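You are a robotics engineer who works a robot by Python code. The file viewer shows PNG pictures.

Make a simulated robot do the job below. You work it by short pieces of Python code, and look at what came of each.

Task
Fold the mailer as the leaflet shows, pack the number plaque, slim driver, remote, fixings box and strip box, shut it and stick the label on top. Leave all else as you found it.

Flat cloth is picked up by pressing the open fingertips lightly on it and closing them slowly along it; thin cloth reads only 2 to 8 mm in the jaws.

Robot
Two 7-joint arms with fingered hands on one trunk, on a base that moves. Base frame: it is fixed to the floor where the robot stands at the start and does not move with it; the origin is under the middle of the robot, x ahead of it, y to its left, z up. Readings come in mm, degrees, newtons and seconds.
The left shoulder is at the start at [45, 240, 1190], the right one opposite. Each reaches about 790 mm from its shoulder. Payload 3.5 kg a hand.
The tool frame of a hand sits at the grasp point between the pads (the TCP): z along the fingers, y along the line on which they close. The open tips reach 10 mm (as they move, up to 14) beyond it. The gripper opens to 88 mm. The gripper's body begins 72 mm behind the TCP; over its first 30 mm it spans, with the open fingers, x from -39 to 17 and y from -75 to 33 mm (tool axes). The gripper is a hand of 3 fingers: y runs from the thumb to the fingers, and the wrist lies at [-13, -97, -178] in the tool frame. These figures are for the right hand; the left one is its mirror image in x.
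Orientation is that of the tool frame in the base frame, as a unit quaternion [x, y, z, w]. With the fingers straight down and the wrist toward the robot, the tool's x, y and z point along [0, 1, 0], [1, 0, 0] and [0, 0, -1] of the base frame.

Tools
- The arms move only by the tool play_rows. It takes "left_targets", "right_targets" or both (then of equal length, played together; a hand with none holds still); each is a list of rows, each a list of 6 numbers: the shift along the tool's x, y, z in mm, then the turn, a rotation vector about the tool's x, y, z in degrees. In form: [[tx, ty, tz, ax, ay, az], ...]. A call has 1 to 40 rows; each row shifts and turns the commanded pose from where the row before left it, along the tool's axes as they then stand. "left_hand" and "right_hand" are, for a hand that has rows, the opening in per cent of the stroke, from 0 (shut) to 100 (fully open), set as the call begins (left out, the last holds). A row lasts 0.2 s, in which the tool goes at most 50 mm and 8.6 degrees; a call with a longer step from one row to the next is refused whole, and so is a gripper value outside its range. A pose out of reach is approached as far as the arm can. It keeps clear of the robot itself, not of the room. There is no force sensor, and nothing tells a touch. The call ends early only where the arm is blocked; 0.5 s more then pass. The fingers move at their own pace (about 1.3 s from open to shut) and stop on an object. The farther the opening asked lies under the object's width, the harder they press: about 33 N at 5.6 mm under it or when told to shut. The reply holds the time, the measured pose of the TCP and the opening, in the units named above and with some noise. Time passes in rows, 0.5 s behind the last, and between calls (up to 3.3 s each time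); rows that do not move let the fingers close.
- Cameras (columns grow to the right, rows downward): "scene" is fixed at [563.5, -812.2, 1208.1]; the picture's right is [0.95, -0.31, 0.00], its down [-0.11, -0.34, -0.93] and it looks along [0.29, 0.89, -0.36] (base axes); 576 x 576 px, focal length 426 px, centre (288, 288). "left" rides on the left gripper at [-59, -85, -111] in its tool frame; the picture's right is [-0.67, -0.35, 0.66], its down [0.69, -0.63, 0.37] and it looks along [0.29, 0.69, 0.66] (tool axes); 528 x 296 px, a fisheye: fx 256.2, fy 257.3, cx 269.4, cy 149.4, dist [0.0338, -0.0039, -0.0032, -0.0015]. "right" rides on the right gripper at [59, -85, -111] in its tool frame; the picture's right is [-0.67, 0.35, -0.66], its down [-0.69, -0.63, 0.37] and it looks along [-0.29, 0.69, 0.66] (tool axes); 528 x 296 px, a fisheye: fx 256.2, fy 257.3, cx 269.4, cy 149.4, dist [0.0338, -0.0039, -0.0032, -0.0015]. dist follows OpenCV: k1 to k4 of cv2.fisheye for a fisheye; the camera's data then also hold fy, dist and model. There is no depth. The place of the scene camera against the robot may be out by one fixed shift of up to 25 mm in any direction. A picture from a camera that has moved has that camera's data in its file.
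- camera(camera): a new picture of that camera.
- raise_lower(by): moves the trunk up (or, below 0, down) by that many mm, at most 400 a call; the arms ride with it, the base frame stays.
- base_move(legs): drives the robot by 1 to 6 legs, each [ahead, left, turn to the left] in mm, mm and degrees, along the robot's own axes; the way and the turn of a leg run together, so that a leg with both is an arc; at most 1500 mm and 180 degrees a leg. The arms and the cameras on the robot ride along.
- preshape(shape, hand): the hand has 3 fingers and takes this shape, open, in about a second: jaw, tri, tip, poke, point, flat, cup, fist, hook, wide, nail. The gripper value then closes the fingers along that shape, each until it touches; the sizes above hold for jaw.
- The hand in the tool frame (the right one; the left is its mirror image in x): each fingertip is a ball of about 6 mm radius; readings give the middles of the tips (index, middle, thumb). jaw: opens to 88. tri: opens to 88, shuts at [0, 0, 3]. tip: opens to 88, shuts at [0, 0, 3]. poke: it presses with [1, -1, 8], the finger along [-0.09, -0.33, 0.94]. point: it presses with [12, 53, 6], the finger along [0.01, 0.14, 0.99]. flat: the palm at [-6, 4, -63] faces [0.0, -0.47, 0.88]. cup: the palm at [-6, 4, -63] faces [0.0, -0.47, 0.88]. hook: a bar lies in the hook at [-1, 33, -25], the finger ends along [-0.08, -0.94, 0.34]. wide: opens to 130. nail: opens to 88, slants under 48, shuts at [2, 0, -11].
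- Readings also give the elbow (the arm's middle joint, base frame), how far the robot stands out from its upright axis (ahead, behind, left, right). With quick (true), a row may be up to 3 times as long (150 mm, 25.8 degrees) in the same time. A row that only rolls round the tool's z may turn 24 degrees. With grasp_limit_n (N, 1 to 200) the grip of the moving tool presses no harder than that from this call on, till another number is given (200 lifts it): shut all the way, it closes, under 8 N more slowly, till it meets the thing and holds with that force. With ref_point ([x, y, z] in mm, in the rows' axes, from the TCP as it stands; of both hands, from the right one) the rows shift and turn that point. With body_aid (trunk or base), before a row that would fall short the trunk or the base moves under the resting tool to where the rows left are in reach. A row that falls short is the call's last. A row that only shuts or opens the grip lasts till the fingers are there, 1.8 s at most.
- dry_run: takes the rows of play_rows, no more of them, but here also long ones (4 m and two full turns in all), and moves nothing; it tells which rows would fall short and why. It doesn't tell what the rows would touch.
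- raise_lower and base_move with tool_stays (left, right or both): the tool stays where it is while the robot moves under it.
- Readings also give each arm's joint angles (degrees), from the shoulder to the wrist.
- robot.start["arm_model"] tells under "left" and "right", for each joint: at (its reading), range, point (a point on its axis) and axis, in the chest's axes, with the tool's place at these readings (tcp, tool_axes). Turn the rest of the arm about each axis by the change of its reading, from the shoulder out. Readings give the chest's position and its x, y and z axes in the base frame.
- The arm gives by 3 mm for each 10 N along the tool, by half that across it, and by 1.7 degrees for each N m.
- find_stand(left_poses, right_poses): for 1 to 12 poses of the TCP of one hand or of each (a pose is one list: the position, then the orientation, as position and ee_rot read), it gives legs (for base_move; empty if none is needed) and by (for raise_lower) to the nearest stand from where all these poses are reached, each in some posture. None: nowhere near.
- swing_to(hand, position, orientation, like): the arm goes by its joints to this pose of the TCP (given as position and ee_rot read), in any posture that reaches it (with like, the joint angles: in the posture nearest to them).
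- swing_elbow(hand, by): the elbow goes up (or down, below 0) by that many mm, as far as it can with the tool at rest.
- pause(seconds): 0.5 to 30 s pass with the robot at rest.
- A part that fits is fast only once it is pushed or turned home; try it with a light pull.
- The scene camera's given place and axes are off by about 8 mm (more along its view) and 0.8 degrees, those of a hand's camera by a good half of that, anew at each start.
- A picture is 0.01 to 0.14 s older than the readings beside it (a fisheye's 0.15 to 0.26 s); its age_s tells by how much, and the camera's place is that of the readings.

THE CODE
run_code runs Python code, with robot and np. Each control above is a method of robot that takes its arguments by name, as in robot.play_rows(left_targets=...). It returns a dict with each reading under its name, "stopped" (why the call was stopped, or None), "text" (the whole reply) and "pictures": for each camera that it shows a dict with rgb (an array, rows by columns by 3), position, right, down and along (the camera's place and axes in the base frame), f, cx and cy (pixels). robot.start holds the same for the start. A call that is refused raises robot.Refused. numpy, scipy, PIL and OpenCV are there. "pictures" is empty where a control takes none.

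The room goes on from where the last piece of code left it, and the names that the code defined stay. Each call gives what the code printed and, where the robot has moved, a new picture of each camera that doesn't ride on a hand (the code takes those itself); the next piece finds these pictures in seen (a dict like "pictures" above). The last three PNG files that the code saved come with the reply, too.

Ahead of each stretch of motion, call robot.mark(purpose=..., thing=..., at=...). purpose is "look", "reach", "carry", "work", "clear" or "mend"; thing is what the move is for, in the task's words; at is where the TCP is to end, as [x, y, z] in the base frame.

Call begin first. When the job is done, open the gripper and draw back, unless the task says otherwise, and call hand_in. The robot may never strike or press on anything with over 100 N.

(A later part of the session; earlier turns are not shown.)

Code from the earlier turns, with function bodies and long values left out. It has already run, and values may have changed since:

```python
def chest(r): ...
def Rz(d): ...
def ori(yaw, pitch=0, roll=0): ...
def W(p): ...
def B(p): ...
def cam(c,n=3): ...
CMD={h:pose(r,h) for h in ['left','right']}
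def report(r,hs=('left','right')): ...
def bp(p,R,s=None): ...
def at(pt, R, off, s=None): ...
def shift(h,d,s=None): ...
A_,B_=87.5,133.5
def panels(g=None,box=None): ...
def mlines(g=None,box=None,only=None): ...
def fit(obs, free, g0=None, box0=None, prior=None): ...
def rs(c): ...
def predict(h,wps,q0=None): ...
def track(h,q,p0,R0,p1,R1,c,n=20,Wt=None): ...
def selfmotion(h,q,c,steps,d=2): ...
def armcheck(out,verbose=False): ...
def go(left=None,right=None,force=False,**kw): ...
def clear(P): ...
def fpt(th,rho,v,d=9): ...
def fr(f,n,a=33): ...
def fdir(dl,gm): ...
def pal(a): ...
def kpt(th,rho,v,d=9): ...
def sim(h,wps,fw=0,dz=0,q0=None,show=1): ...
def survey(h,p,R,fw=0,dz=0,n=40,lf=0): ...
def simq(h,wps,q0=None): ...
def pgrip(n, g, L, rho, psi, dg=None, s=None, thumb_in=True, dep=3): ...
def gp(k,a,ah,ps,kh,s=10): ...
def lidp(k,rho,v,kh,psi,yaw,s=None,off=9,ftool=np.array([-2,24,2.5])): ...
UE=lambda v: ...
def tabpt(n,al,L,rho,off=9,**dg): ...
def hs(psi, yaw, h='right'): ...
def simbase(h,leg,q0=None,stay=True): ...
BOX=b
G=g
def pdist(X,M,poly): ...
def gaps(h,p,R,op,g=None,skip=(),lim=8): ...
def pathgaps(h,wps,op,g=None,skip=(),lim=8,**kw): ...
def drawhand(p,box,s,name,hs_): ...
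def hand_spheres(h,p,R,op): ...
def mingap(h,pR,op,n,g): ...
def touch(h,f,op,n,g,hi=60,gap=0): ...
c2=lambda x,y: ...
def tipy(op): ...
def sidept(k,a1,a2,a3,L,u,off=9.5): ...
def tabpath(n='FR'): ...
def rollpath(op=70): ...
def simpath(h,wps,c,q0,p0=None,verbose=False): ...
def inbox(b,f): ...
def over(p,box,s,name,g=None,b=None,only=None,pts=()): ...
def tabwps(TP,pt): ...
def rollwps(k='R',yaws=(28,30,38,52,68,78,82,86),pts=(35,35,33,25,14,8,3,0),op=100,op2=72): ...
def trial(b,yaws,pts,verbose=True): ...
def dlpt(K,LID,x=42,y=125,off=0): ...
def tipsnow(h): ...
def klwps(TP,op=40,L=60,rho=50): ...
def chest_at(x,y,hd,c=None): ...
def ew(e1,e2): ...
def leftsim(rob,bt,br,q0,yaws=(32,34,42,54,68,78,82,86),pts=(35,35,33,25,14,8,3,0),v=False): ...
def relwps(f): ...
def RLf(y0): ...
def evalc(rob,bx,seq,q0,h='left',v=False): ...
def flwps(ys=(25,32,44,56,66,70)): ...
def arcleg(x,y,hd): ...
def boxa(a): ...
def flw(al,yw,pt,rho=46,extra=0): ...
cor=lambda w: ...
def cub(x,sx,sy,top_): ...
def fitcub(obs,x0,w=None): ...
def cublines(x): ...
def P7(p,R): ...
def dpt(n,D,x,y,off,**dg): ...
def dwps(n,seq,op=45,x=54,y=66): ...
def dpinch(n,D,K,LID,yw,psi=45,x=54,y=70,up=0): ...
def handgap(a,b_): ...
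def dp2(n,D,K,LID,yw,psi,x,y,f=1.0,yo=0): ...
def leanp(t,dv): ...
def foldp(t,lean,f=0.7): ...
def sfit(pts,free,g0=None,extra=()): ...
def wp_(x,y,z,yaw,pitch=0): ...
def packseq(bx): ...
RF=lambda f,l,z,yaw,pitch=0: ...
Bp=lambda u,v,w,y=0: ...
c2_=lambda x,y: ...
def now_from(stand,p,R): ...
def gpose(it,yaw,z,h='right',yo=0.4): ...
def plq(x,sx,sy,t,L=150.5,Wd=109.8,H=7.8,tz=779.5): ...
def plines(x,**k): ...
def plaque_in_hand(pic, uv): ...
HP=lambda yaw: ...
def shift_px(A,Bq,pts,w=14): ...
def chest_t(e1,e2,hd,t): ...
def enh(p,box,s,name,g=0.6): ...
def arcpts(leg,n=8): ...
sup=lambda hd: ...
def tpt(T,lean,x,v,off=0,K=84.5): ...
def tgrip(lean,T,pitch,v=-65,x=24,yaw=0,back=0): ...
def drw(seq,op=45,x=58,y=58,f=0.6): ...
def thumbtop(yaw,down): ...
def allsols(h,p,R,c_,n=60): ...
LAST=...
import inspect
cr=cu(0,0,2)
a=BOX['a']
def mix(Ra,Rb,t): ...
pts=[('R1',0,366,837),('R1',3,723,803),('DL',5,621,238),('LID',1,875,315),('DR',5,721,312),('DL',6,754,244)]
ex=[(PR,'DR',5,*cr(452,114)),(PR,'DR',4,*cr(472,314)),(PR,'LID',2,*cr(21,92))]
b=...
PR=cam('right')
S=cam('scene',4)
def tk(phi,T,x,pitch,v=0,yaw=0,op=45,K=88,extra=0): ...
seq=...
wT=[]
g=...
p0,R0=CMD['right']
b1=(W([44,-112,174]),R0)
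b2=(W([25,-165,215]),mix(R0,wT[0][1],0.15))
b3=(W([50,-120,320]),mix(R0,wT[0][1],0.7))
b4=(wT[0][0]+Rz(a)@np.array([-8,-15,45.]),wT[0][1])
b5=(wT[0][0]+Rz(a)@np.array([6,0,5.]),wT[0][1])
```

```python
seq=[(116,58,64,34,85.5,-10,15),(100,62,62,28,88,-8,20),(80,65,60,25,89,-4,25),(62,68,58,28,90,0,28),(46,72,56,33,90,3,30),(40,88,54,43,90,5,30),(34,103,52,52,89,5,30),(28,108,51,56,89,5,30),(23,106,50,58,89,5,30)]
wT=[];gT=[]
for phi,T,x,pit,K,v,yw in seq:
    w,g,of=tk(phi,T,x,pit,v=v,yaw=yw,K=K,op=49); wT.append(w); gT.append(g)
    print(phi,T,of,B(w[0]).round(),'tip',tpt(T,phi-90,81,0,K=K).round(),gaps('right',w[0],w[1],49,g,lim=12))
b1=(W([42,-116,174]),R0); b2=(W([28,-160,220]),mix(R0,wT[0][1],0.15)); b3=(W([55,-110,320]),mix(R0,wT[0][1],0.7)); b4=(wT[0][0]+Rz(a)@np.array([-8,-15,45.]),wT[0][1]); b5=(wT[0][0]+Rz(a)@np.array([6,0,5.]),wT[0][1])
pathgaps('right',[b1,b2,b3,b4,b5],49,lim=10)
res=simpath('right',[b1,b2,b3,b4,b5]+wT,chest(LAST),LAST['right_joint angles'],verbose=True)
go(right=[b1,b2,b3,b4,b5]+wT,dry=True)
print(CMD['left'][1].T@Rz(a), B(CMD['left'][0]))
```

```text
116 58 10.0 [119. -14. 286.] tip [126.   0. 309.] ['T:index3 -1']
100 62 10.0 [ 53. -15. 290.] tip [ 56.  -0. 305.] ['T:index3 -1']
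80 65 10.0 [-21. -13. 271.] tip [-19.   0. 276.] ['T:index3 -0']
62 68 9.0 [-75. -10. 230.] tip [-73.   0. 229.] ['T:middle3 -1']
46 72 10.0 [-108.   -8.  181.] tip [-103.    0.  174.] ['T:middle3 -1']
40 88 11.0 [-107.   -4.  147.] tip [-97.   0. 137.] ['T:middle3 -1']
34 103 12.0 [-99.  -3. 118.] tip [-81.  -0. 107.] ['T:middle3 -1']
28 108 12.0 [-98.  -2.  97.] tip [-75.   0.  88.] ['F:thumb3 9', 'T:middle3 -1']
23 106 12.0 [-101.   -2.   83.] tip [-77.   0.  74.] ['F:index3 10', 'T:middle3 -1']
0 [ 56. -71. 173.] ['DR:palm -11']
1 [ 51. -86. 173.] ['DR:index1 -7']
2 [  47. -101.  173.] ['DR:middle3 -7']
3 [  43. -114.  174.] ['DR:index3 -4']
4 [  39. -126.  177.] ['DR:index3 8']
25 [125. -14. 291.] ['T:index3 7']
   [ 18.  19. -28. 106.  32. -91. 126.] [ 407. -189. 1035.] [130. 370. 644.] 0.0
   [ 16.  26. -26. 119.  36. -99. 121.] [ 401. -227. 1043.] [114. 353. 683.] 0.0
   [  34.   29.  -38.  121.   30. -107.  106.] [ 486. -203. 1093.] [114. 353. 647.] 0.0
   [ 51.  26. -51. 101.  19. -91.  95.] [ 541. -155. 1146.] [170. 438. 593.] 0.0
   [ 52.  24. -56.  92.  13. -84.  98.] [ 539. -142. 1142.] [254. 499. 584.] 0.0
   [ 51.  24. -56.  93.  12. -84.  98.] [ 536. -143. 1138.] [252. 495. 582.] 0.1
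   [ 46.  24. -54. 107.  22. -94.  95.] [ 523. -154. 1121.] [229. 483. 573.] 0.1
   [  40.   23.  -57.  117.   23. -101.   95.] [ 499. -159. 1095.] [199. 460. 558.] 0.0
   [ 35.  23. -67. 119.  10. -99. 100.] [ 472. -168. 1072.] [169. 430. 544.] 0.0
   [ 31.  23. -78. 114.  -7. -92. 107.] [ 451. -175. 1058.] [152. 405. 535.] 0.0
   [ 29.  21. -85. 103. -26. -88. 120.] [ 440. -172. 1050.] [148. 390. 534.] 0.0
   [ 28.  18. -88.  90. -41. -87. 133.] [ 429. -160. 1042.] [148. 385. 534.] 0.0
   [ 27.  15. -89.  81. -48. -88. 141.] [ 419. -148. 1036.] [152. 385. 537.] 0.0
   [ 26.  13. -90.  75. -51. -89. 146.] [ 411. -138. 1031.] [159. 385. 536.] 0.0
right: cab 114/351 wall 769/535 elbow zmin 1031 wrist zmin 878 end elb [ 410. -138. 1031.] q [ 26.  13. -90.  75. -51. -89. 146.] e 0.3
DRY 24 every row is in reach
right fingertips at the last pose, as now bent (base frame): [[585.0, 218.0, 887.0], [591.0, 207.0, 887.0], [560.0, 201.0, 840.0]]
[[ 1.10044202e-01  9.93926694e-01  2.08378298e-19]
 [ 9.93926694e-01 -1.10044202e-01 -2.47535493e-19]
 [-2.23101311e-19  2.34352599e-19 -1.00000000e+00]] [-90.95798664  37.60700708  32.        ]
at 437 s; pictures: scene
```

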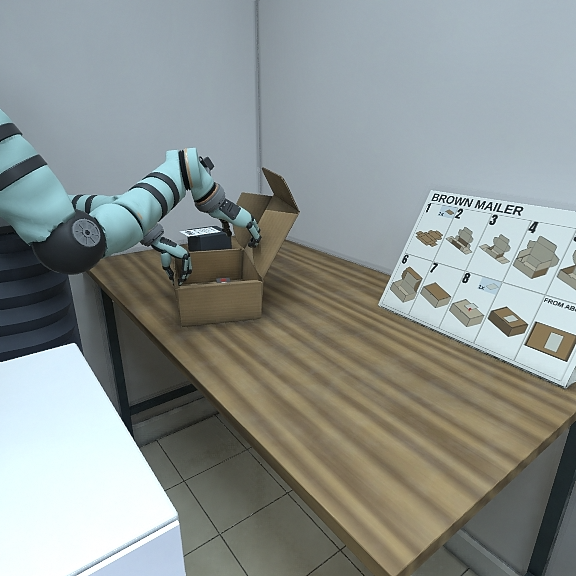

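```python
b1=(W([42,-118,176]),R0); b2=(W([30,-142,228]),mix(R0,wT[0][1],0.2))
robot.mark(purpose='clear',thing='mailer right dust flap',at=[float(x) for x in b2[0]])
r=go(right=[b1,b2],step=20)
PR=cam('right'); S=cam('scene',4); PL=cam('left')
over(S,(100,140,340,340),4.5,'s.png')
over(PR,(0,0,528,296),2,'r.png'); over(PL,(0,0,528,296),2,'l.png')
```

```text
right B [  30.2 -144.   229.1] err [ 0.2 -2.   1.1] aerr 0.4 w 43.1 q [18, 24, -28, 119, 33, -101, 121] elb [413.0, -214.0, 1042.0]
   tipsB [[58.3, -149.7, 227.6], [52.3, -160.5, 220.0], [4.6, -131.9, 228.2]]
t 439.1 stopped None chest [189.7, 95.5, 1301.8]
at 439 s; pictures: scene, s.png, r.png, l.png
```

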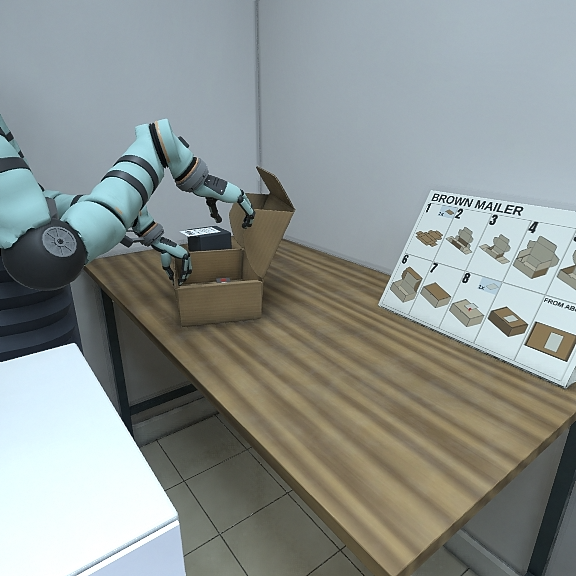

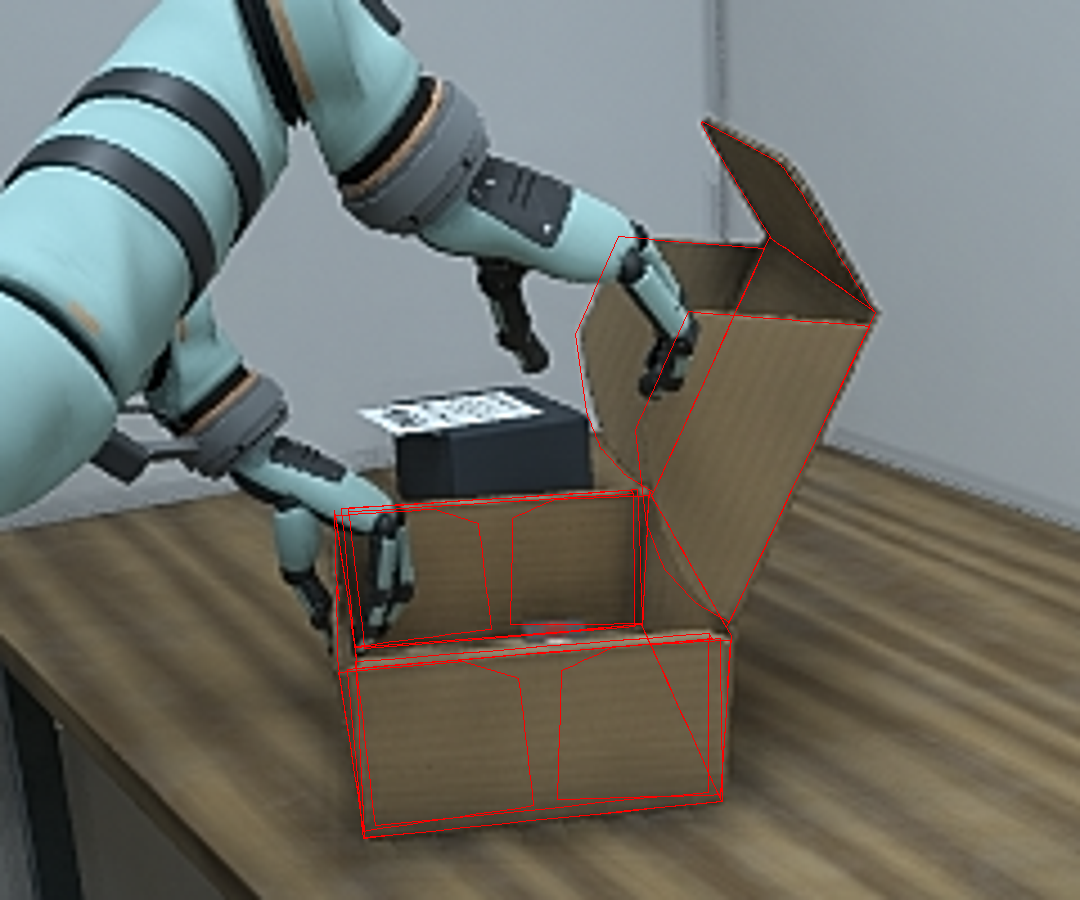

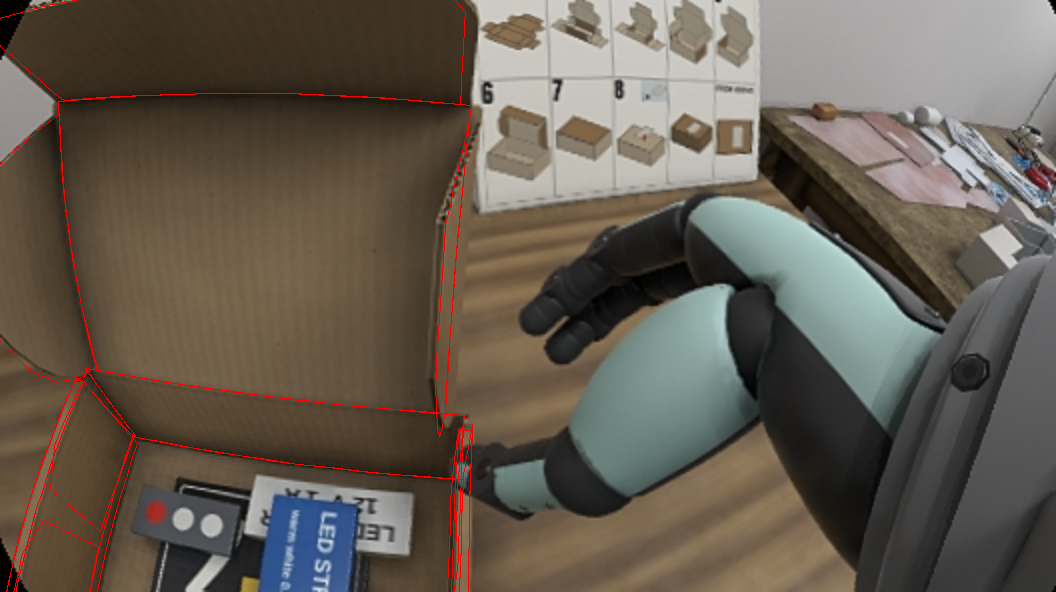

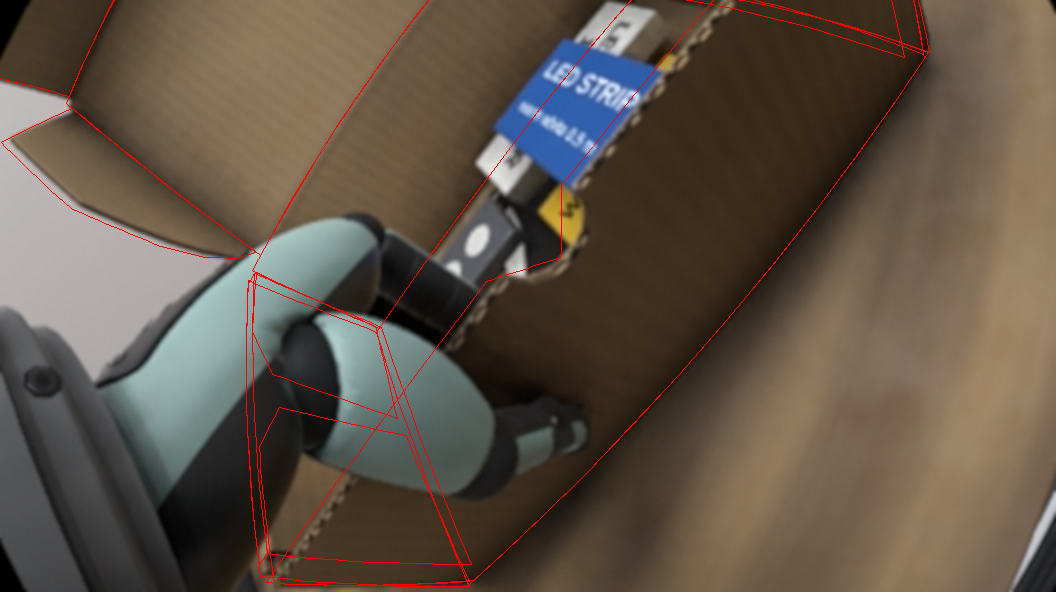

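```python
G.update(DR=94)
b3=(W([55,-95,322]),mix(R0,wT[0][1],0.72))
pathgaps('right',[b3,b4,b5],49,lim=10)
robot.mark(purpose='reach',thing='mailer lid',at=[float(x) for x in b5[0]])
r=go(right=[b3,b4,b5],step=28)
PR=cam('right'); S=cam('scene',4)
over(S,(100,100,340,340),4,'s.png')
over(PR,(0,0,528,296),2,'r.png')
```

```text
16 [125. -14. 291.] ['T:index3 7']
right B [126.9 -13.6 289.9] err [ 1.6  0.8 -1.2] aerr 0.2 w 43.1 q [52, 24, -56, 93, 14, -84, 98] elb [542.0, -146.0, 1146.0]
   tipsB [[149.9, -2.4, 302.8], [152.8, -16.6, 302.7], [105.6, -19.7, 272.0]]
t 441.6 stopped None chest [189.6, 95.7, 1302.4]
at 442 s; pictures: scene, s.png, r.png
```

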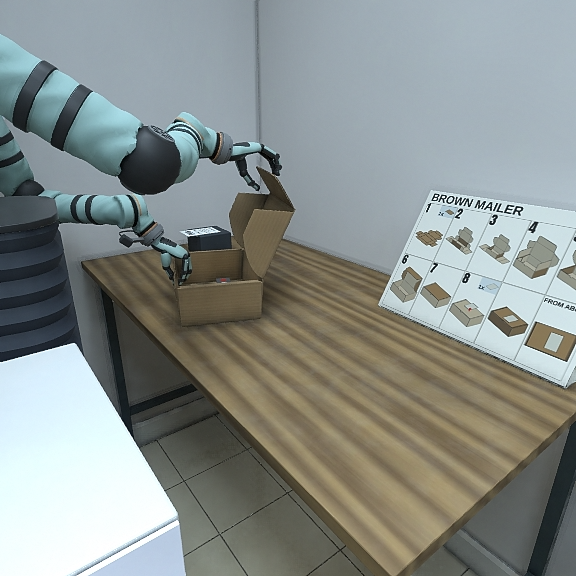

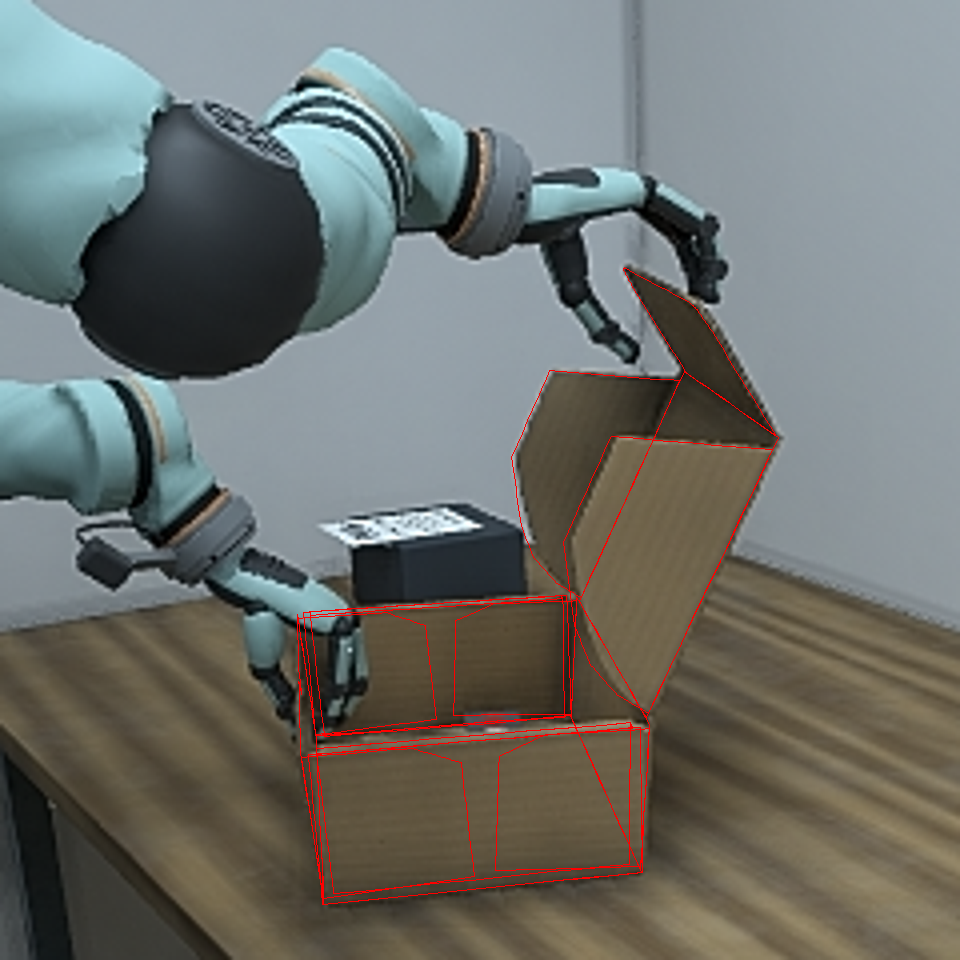

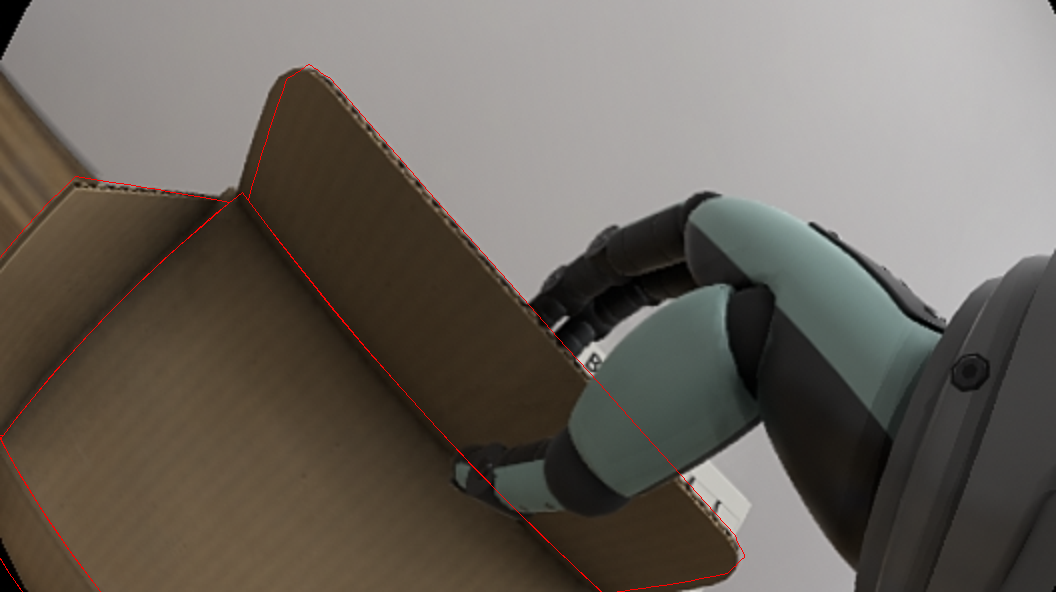

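```python
robot.mark(purpose='work',thing='mailer lid',at=[float(x) for x in wT[2][0]])
r=go(right=wT[:3],step=20)
report(r,['left'])
G.update(gT[2])
PR=cam('right'); S=cam('scene',4); PL=cam('left')
over(S,(100,100,340,340),4,'s.png')
over(PR,(0,0,528,296),2,'r.png'); over(PL,(0,0,528,296),2,'l.png')
```

```text
right B [-20.6 -14.6 269.6] err [-0.1 -1.3 -1. ] aerr 0.1 w 42.7 q [40, 23, -58, 117, 22, -102, 96] elb [501.0, -163.0, 1095.0]
   tipsB [[0.0, 1.7, 278.8], [6.9, -12.4, 278.5], [-42.8, -25.4, 255.4]]
t 443.7 stopped None chest [189.2, 95.5, 1302.8]
left B [-90.3  36.4  38.7] err [ 0.7 -1.3  6.7] aerr 0.2 w 0.0 q [12, 18, -42, 96, 22, -68, 47] elb [246.0, 422.0, 1022.0]
   tipsB [[-87.8, 31.1, 35.3], [-88.0, 44.6, 38.1], [-95.6, 35.6, 36.7]]
t 443.7 stopped None chest [189.2, 95.5, 1302.8]
at 444 s; pictures: scene, s.png, r.png, l.png
```

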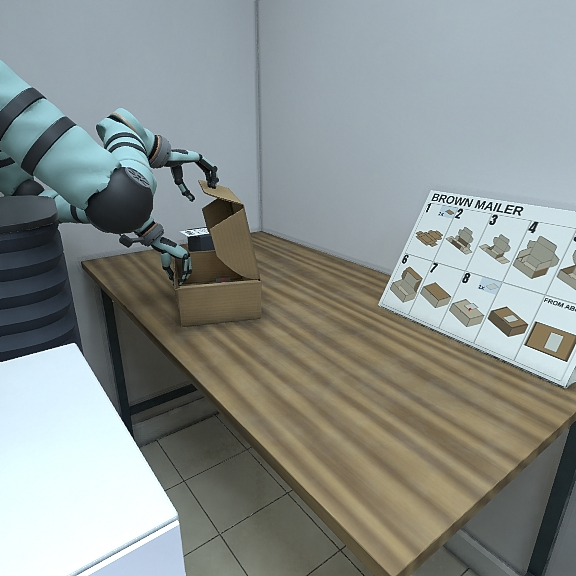

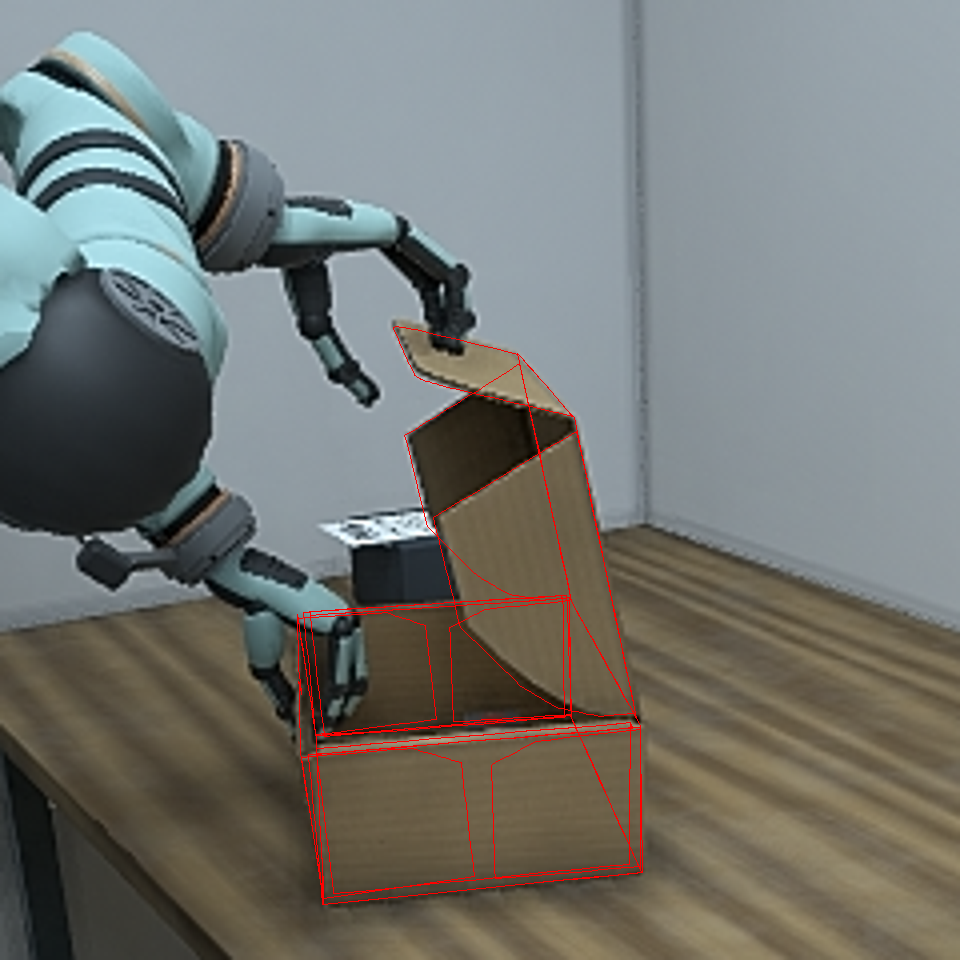

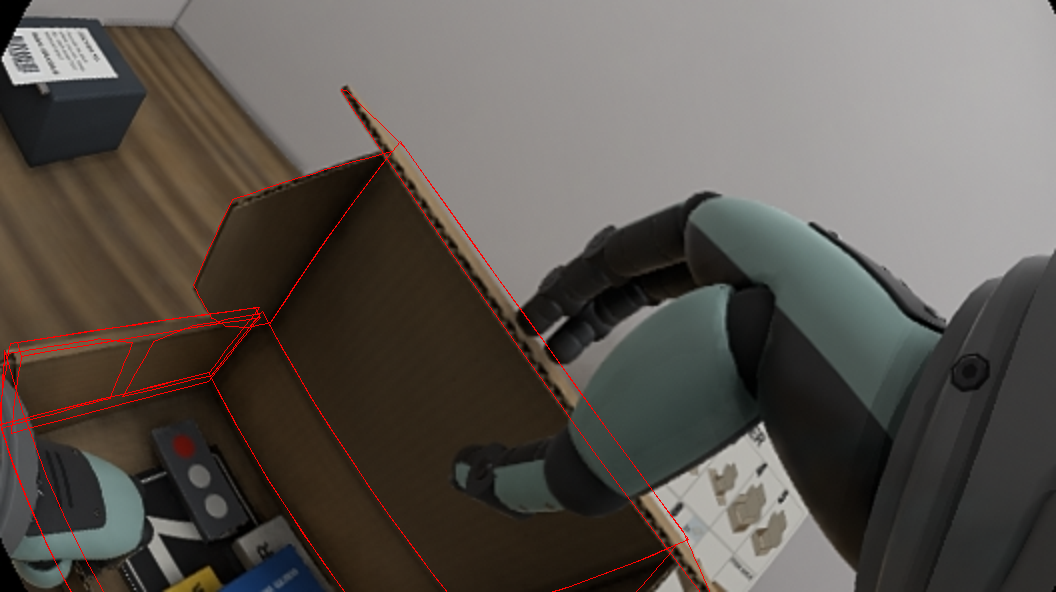

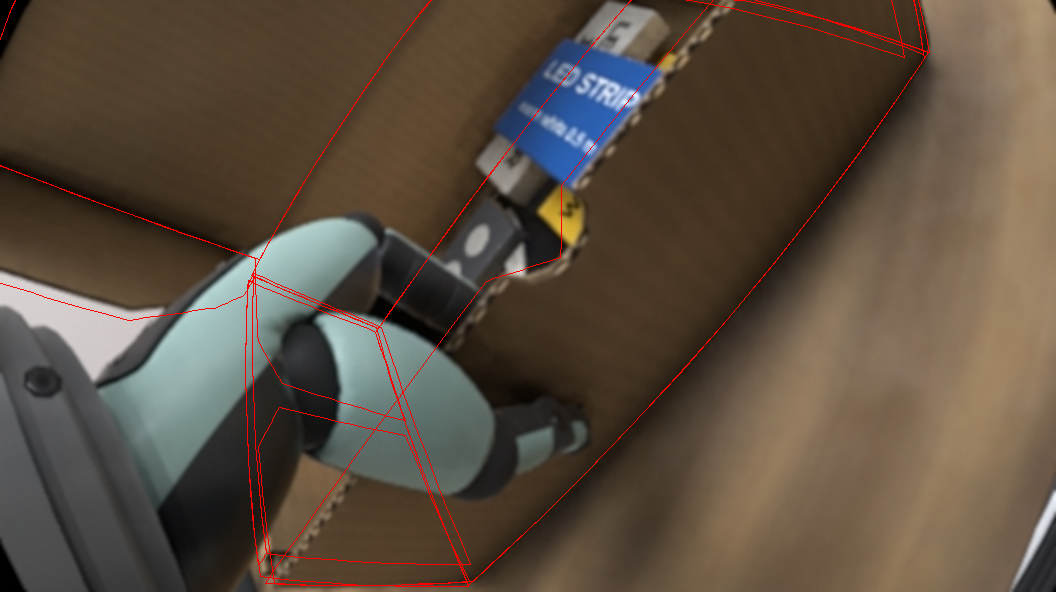

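```python
G.update(DL=94)
gb=gT[4]; c=chest(LAST); qL=LAST['left_joint angles']
def bs(yaw,pitch,roll,v=45,w=68,op=0,gap=0,g=gb):
    R=ori(yaw,pitch,roll)
    fn=lambda of: bp([89+of,v,w],R)
    for of in np.arange(60,-5,-1.):
        if min(mingap('left',fn(of),op,'K',g),mingap('left',fn(of),op,'LID',g))<=gap: break
    return fn(of),of
for yaw,pit,rol in [(-60,10,0),(-75,15,0),(-75,25,0),(-90,20,0),(-90,30,0),(-75,25,10),(-75,25,-10),(-60,25,10),(-60,25,-10)]:
    w,of=bs(yaw,pit,rol)
    l1=shift('left',[0,0,9]); l2=bp([-92,45,108],ori(-10,3)); l3=bp([-70,150,135],ori(yaw*0.45,10)); l4=bp([50,185,130],ori(yaw*0.85,pit,rol)); l5=bp([125,130,95],ori(yaw,pit,rol))
    res=simpath('left',[l1,l2,l3,l4,l5,w],c,qL)
    print(yaw,pit,rol,of,gaps('left',w[0],w[1],0,gb,lim=6),res[-1][0].round(),res[-1][1].round(),[round(x[3],1) for x in res],min(x[2][2] for x in res).round())
```

```text
-60 10 0 59.0 ['LID:camera -0', 'DL:camera 3'] [ 169.  146.  109.    3.  163. -163. -136.] [ 102.  586. 1207.] [np.float64(0.0), np.float64(0.0), np.float64(0.1), np.float64(0.2), np.float64(1125.4), np.float64(1149.6)] -289.0
-75 15 0 17.0 ['K:thumb2 -0', 'LID:thumb2 -0', 'DL:camera -0'] [ 169.  146.  144.    3.   90.  -57. -171.] [ 117.  594. 1214.] [np.float64(0.0), np.float64(0.0), np.float64(0.2), np.float64(0.3), np.float64(1243.0), np.float64(1228.5)] -329.0
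-75 25 0 22.0 ['K:thumb1 -1', 'LID:thumb1 -1'] [ 45.  39. -72.  78. 153. -43. -77.] [ 346.  545. 1147.] [np.float64(0.0), np.float64(0.0), np.float64(0.2), np.float64(5.1), np.float64(222.7), np.float64(298.6)] 56.0
-90 20 0 13.0 ['K:index2 -0', 'LID:index2 -0'] [ 51.  32. -77.  67. 153. -67. -81.] [ 458.  317. 1161.] [np.float64(0.0), np.float64(0.0), np.float64(0.1), np.float64(132.5), np.float64(251.7), np.float64(439.4)] 54.0
-90 30 0 13.0 ['K:index3 -0', 'LID:index2 1'] [  71.  -17.  -54.    3.  163. -127. -100.] [ 439.  385. 1137.] [np.float64(0.0), np.float64(0.0), np.float64(0.1), np.float64(59.1), np.float64(413.5), np.float64(346.5)] 54.0
-75 25 10 29.0 ['K:thumb1 -1', 'LID:thumb1 -1', 'DL:camera 5'] [ 101.  103.  146.    7.  163. -163.  -95.] [ 143.  625. 1392.] [np.float64(0.0), np.float64(0.0), np.float64(0.2), np.float64(0.3), np.float64(140.3), np.float64(1275.7)] -309.0
-75 25 -10 15.0 ['K:thumb1 -1', 'LID:thumb1 -1'] [  68.  -11.  -55.    3.  163. -113.  -91.] [ 456.  296. 1161.] [np.float64(0.0), np.float64(0.0), np.float64(0.2), np.float64(158.3), np.float64(208.5), np.float64(334.3)] 56.0
-60 25 10 60.0 ['LID:camera -5', 'DL:camera -20'] [ 169.  146.  134.    3.   79.  -54. -171.] [ 113.  591. 1211.] [np.float64(0.0), np.float64(0.0), np.float64(0.1), np.float64(0.3), np.float64(260.8), np.float64(1316.2)] -290.0
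-60 25 -10 27.0 ['K:thumb1 -1', 'LID:thumb1 -1', 'DL:camera 1'] [  48.  -16. -122.    3. -133. -108.  -57.] [ 372.  240. 1085.] [np.float64(0.0), np.float64(0.0), np.float64(0.1), np.float64(1.8), np.float64(1038.0), np.float64(1261.8)] 62.0
at 444 s; pictures: none, as the robot has not moved
```

```python
opL=38
def lw(u,v,w,yaw=-35,pit=12,rol=22): return at([u,v,w],ori(yaw,pit,rol),[-5,tipy(opL),2.5])
for rol in (22,-22):
    w=lw(0,130.5,95.5,rol=rol); print(rol,B(w[0]+w[1]@np.array([13,-97,-178.])).round(),B(w[0]+w[1]@np.array([-59,-85,-111.])).round())
    for g in gT[2:]: print(gaps('left',w[0],w[1],opL,g,lim=10))
```

```text
22 [-155.  177.  241.] [-154.  125.  156.]
['DL:index1 -1', 'L1:index3 0', 'L2:index3 -2', 'L3:index3 2']
['DL:palm -13', 'L1:index3 0', 'L2:index3 -2', 'L3:index3 2']
['DL:palm -11', 'T:palm 8', 'L1:index3 0', 'L2:index3 -2', 'L3:index3 2']
['LID:palm 5', 'DL:palm -12', 'T:palm 1', 'L1:index3 0', 'L2:index3 -2', 'L3:index3 2']
['LID:palm -1', 'DL:palm -13', 'T:palm -2', 'L1:index3 0', 'L2:index3 -2', 'L3:index3 2']
['LID:palm -12', 'DL:palm -11', 'T:palm -2', 'L1:index3 0', 'L2:index3 -2', 'L3:index3 2']
['LID:index1 -8', 'DL:index2 -7', 'T:palm 7', 'L1:index3 0', 'L2:index3 -2', 'L3:index3 2']
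-22 [-75. 286. 228.] [-112.  200.  196.]
['DL:index2 7', 'L1:middle3 -2', 'L2:index3 -2', 'L3:index3 2']
['DL:index2 5', 'L1:middle3 -2', 'L2:index3 -2', 'L3:index3 2']
['DL:index2 4', 'L1:middle3 -2', 'L2:index3 -2', 'L3:index3 2']
['DL:index2 3', 'L1:middle3 -2', 'L2:index3 -2', 'L3:index3 2']
['LID:index1 6', 'DL:index2 3', 'L1:middle3 -2', 'L2:index3 -2', 'L3:index3 2']
['LID:index1 4', 'DL:index2 2', 'L1:middle3 -2', 'L2:index3 -2', 'L3:index3 2']
['LID:index2 3', 'DL:index2 1', 'L1:middle3 -2', 'L2:index3 -2', 'L3:index3 2']
at 444 s; pictures: none, as the robot has not moved
```

```python
for yaw,pit,rol in [(-35,25,-15),(-35,25,-22),(-40,28,-15),(-30,25,-25)]:
    w=lw(0,131,95.5,yaw,pit,rol); print(yaw,pit,rol,B(w[0]+w[1]@np.array([13,-97,-178.])).round(),B(w[0]+w[1]@np.array([9,tipy(opL),2.5])).round(1),gaps('left',w[0],w[1],opL,gT[-1],lim=12),gaps('left',w[0],w[1],opL,dict(gT[-1],LID=85,T=95),lim=12))
    l1=shift('left',[0,0,8]); l2=bp([-92,42,106],ori(-10,3)); l3=lw(-60,125,122,yaw*0.7,pit*0.6,rol*0.6); l4=lw(-8,134,106,yaw,pit,rol)
    res=simpath('left',[l1,l2,l3,l4,w],c,qL,verbose=(pit==25 and rol==-22)); print(res[-1][0].round(),res[-1][3])
```

```text
-35 25 -15 [-111.  287.  199.] [  9.  141.2  92.2] ['LID:index2 5', 'DL:index2 3', 'L1:middle3 -0', 'L2:index3 -2', 'L3:index3 2'] ['LID:index3 5', 'DL:index3 3', 'L1:middle3 -0', 'L2:index3 -2', 'L3:index3 2']
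[ 29.  36. -40.  63. 132. -47. -61.] 0.013434221015945337
-35 25 -22 [-96. 301. 190.] [  9.3 140.4  90.7] ['KL:middle3 11', 'LID:index2 7', 'DL:index2 4', 'L1:middle3 -2', 'L2:index3 -2', 'L3:index3 2'] ['KL:middle3 11', 'LID:index3 5', 'DL:index3 3', 'L1:middle3 -2', 'L2:index3 -2', 'L3:index3 2']
   [ 12.  18. -42.  96.  22. -68.  47.] [ 248.  424. 1020.] [733. 556. 184.] 0.0
   [ 12.  22. -39. 109.  30. -77.  46.] [ 247.  444. 1027.] [733. 557. 165.] 0.0
   [ 21.  50. -45.  97.  81. -31.  -5.] [ 254.  568. 1117.] [753. 578.  51.] 0.1
   [ 30.  34. -37.  58. 137. -58. -57.] [ 323.  510. 1094.] [810. 744.  51.] 0.0
   [ 32.  32. -36.  53. 137. -60. -59.] [ 334.  497. 1092.] [796. 802. 128.] 0.0
[ 32.  32. -36.  53. 137. -60. -59.] 0.02230827524105133
-40 28 -15 [-101.  299.  189.] [ 10.  140.3  92.3] ['KL:middle3 12', 'LID:index2 6', 'DL:index2 3', 'L1:middle3 -1', 'L2:index3 -2', 'L3:index3 2'] ['KL:middle3 12', 'LID:index3 5', 'DL:index3 3', 'L1:middle3 -1', 'L2:index3 -2', 'L3:index3 2']
[ 31.  33. -38.  55. 139. -57. -68.] 0.020033912284854575
-30 25 -25 [-105.  299.  186.] [  8.5 140.7  90.1] ['KL:middle3 11', 'LID:index2 8', 'DL:index3 5', 'L1:middle3 -2', 'L2:index3 -2', 'L3:index3 2'] ['KL:middle3 11', 'LID:index3 5', 'DL:index3 3', 'L1:middle3 -2', 'L2:index3 -2', 'L3:index3 2']
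[ 30.  32. -35.  55. 136. -56. -57.] 0.01939137814511599
at 444 s; pictures: none, as the robot has not moved
```

```python
outp=[]
for u in (-45,-20):
  for yaw in (-12,-22,-32):
    for pit in (0,12,24):
      for rol in (-12,-22,-32):
        w=lw(u,131,95.5,yaw,pit,rol)
        gm=min(mingap('left',w,opL,n,g) for g in (gT[2],gT[3],gT[4],gT[5],gT[6],gT[8],dict(gT[-1],LID=80,T=98)) for n in ('LID','DL','T'))
        if gm<1.5: continue
        l3=lw(-72,115,120,yaw*0.8,pit*0.7,rol*0.7)
        res=simpath('left',[l2,l3,w],c,qL)
        outp.append((u,yaw,pit,rol,round(gm,1),res[-1][0].round().tolist(),min(x[2][2] for x in res).round(),round(max(x[3] for x in res),1)))
for o in outp: print(o)
```

```text
(-45, -12, 0, -12, np.float64(2.4), [18.0, 35.0, -31.0, 95.0, 62.0, -62.0, 25.0], np.float64(101.0), np.float64(0.0))
(-45, -12, 0, -22, np.float64(4.1), [19.0, 36.0, -30.0, 89.0, 77.0, -58.0, 17.0], np.float64(93.0), np.float64(0.0))
(-45, -12, 0, -32, np.float64(4.0), [20.0, 36.0, -29.0, 82.0, 93.0, -57.0, 8.0], np.float64(86.0), np.float64(0.1))
(-45, -12, 12, -12, np.float64(3.2), [15.0, 40.0, -36.0, 96.0, 55.0, -39.0, 19.0], np.float64(83.0), np.float64(0.1))
(-45, -12, 12, -22, np.float64(4.1), [18.0, 43.0, -39.0, 90.0, 79.0, -33.0, 3.0], np.float64(74.0), np.float64(0.2))
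(-45, -12, 12, -32, np.float64(4.0), [18.0, 41.0, -37.0, 82.0, 106.0, -38.0, -16.0], np.float64(69.0), np.float64(0.3))
(-45, -12, 24, -12, np.float64(3.8), [14.0, 44.0, -43.0, 94.0, 42.0, -15.0, 19.0], np.float64(67.0), np.float64(0.1))
(-45, -12, 24, -22, np.float64(4.1), [36.0, 55.0, -77.0, 88.0, 69.0, 12.0, 7.0], np.float64(55.0), np.float64(0.1))
(-45, -12, 24, -32, np.float64(4.0), [14.0, 38.0, -34.0, 78.0, 127.0, -34.0, -48.0], np.float64(52.0), np.float64(0.2))
(-45, -22, 0, -22, np.float64(2.7), [24.0, 38.0, -33.0, 83.0, 90.0, -61.0, 3.0], np.float64(84.0), np.float64(0.1))
(-45, -22, 0, -32, np.float64(4.1), [25.0, 36.0, -32.0, 74.0, 105.0, -64.0, -4.0], np.float64(82.0), np.float64(0.1))
(-45, -22, 12, -12, np.float64(1.7), [20.0, 44.0, -42.0, 91.0, 76.0, -36.0, -2.0], np.float64(71.0), np.float64(0.2))
(-45, -22, 12, -22, np.float64(3.6), [22.0, 43.0, -40.0, 83.0, 101.0, -41.0, -18.0], np.float64(66.0), np.float64(0.3))
(-45, -22, 12, -32, np.float64(4.1), [23.0, 39.0, -35.0, 74.0, 118.0, -52.0, -26.0], np.float64(63.0), np.float64(0.2))
(-45, -22, 24, -12, np.float64(2.8), [38.0, 55.0, -79.0, 89.0, 71.0, 9.0, -2.0], np.float64(52.0), np.float64(0.1))
(-45, -22, 24, -22, np.float64(4.1), [19.0, 43.0, -41.0, 80.0, 126.0, -31.0, -52.0], np.float64(48.0), np.float64(0.2))
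(-45, -22, 24, -32, np.float64(4.0), [21.0, 39.0, -38.0, 69.0, 140.0, -47.0, -54.0], np.float64(45.0), np.float64(0.2))
(-45, -32, 0, -32, np.float64(2.3), [31.0, 35.0, -34.0, 66.0, 115.0, -73.0, -13.0], np.float64(82.0), np.float64(0.2))
(-45, -32, 12, -22, np.float64(1.9), [26.0, 41.0, -39.0, 75.0, 114.0, -52.0, -30.0], np.float64(62.0), np.float64(0.3))
(-45, -32, 12, -32, np.float64(3.4), [28.0, 36.0, -36.0, 64.0, 127.0, -65.0, -33.0], np.float64(65.0), np.float64(0.3))
(-45, -32, 24, -12, np.float64(1.8), [23.0, 46.0, -47.0, 81.0, 127.0, -29.0, -60.0], np.float64(46.0), np.float64(0.2))
(-45, -32, 24, -22, np.float64(3.4), [24.0, 41.0, -41.0, 71.0, 136.0, -47.0, -57.0], np.float64(45.0), np.float64(0.2))
(-45, -32, 24, -32, np.float64(4.1), [26.0, 34.0, -35.0, 58.0, 142.0, -66.0, -53.0], np.float64(53.0), np.float64(0.3))
(-20, -12, 0, -12, np.float64(2.0), [22.0, 33.0, -32.0, 89.0, 63.0, -61.0, 23.0], np.float64(101.0), np.float64(0.0))
(-20, -12, 0, -22, np.float64(3.7), [23.0, 34.0, -31.0, 83.0, 78.0, -58.0, 15.0], np.float64(93.0), np.float64(0.1))
(-20, -12, 0, -32, np.float64(3.7), [24.0, 34.0, -30.0, 76.0, 94.0, -58.0, 6.0], np.float64(86.0), np.float64(0.1))
(-20, -12, 12, -12, np.float64(3.4), [19.0, 38.0, -37.0, 91.0, 57.0, -39.0, 18.0], np.float64(86.0), np.float64(0.2))
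(-20, -12, 12, -22, np.float64(3.7), [22.0, 40.0, -40.0, 85.0, 82.0, -34.0, 0.0], np.float64(76.0), np.float64(0.2))
(-20, -12, 12, -32, np.float64(3.7), [22.0, 38.0, -37.0, 76.0, 107.0, -40.0, -17.0], np.float64(69.0), np.float64(0.1))
(-20, -12, 24, -12, np.float64(3.8), [19.0, 42.0, -46.0, 89.0, 45.0, -14.0, 18.0], np.float64(76.0), np.float64(0.2))
(-20, -12, 24, -22, np.float64(3.7), [43.0, 52.0, -86.0, 83.0, 70.0, 17.0, 10.0], np.float64(61.0), np.float64(0.1))
(-20, -12, 24, -32, np.float64(3.7), [18.0, 35.0, -34.0, 73.0, 127.0, -36.0, -48.0], np.float64(52.0), np.float64(0.2))
(-20, -22, 0, -22, np.float64(2.5), [28.0, 35.0, -34.0, 77.0, 91.0, -61.0, 1.0], np.float64(84.0), np.float64(0.1))
(-20, -22, 0, -32, np.float64(3.8), [30.0, 33.0, -32.0, 67.0, 106.0, -66.0, -6.0], np.float64(82.0), np.float64(0.2))
(-20, -22, 12, -12, np.float64(1.5), [24.0, 42.0, -42.0, 86.0, 79.0, -36.0, -4.0], np.float64(72.0), np.float64(0.3))
(-20, -22, 12, -22, np.float64(3.6), [25.0, 40.0, -40.0, 77.0, 103.0, -42.0, -20.0], np.float64(66.0), np.float64(0.3))
(-20, -22, 12, -32, np.float64(3.7), [27.0, 36.0, -35.0, 67.0, 119.0, -54.0, -28.0], np.float64(63.0), np.float64(0.3))
(-20, -22, 24, -12, np.float64(3.3), [47.0, 53.0, -89.0, 84.0, 72.0, 15.0, 1.0], np.float64(58.0), np.float64(0.1))
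(-20, -22, 24, -22, np.float64(3.8), [22.0, 39.0, -41.0, 74.0, 127.0, -34.0, -52.0], np.float64(49.0), np.float64(0.2))
(-20, -22, 24, -32, np.float64(3.7), [25.0, 36.0, -39.0, 62.0, 141.0, -49.0, -54.0], np.float64(45.0), np.float64(0.2))
(-20, -32, 0, -32, np.float64(1.9), [36.0, 32.0, -34.0, 57.0, 116.0, -75.0, -16.0], np.float64(82.0), np.float64(0.1))
(-20, -32, 12, -22, np.float64(2.0), [30.0, 37.0, -39.0, 68.0, 116.0, -54.0, -32.0], np.float64(62.0), np.float64(0.2))
(-20, -32, 12, -32, np.float64(3.3), [33.0, 33.0, -36.0, 55.0, 129.0, -68.0, -35.0], np.float64(65.0), np.float64(0.3))
(-20, -32, 24, -12, np.float64(2.3), [26.0, 42.0, -46.0, 75.0, 126.0, -32.0, -59.0], np.float64(46.0), np.float64(0.2))
(-20, -32, 24, -22, np.float64(3.7), [28.0, 38.0, -41.0, 64.0, 137.0, -49.0, -58.0], np.float64(45.0), np.float64(0.2))
(-20, -32, 24, -32, np.float64(3.8), [31.0, 31.0, -35.0, 49.0, 143.0, -69.0, -54.0], np.float64(53.0), np.float64(0.3))
at 444 s; pictures: none, as the robot has not moved
```

```python
LP=(-12,-3,-17)
l1=shift('left',[0,0,8]); l2=bp([-90,44,106],ori(-7,-2,-2)); l3=lw(-52,118,120,-10,-3,-13); l4=lw(-15,132,107,*LP)
pathgaps('left',[l1,l2,l3,l4],opL,lim=6)
res=simpath('left',[l1,l2,l3,l4,lw(-15,131,90,*LP)],c,qL,verbose=True)
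robot.mark(purpose='clear',thing='mailer front wall',at=[float(x) for x in l2[0]])
r=go(left=[l1],lh=24,n=2,quiet=True); print(r['left_gripper_width'])
robot.mark(purpose='reach',thing='mailer left wall',at=[float(x) for x in l4[0]])
r=go(left=[l2,l3,l4],step=24)
report(r,['right'])
PR=cam('right'); S=cam('scene',4); PL=cam('left')
over(S,(100,100,340,340),4,'s.png')
over(PR,(0,0,528,296),2,'r.png'); over(PL,(0,0,528,296),2,'l.png')
```

```text
[ 12.  18. -42.  96.  22. -68.  47.] [ 248.  424. 1020.] [733. 556. 184.] 0.0
   [ 14.  19. -36. 107.  36. -84.  49.] [ 258.  434. 1026.] [733. 557. 179.] 0.0
   [ 17.  32. -27. 101.  63. -74.  34.] [ 264.  499. 1059.] [740. 581. 119.] 0.0
   [ 23.  30. -26.  86.  71. -69.  22.] [ 298.  494. 1069.] [795. 702. 119.] 0.0
   [ 23.  29. -27.  83.  70. -67.  19.] [ 297.  488. 1065.] [788. 728. 135.] 0.0
10.7
left B [-38.2 142.5 110.6] err [-1.9  0.4  1.5] aerr 0.3 w 31.0 q [22, 30, -25, 88, 71, -71, 22] elb [293.0, 494.0, 1065.0]
   tipsB [[-19.0, 132.0, 106.6], [-15.8, 146.0, 103.6], [-60.6, 146.6, 109.5]]
t 447.1 stopped None chest [192.2, 96.1, 1303.1]
right B [-20.1 -13.8 269.3] err [ 0.4 -0.5 -1.3] aerr 0.2 w 43.0 q [40, 23, -58, 118, 22, -102, 96] elb [498.0, -158.0, 1096.0]
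   tipsB [[2.0, 1.4, 278.0], [7.4, -11.6, 278.2], [-42.2, -24.6, 255.1]]
t 447.1 stopped None chest [192.2, 96.1, 1303.1]
at 447 s; pictures: scene, s.png, r.png, l.png
```

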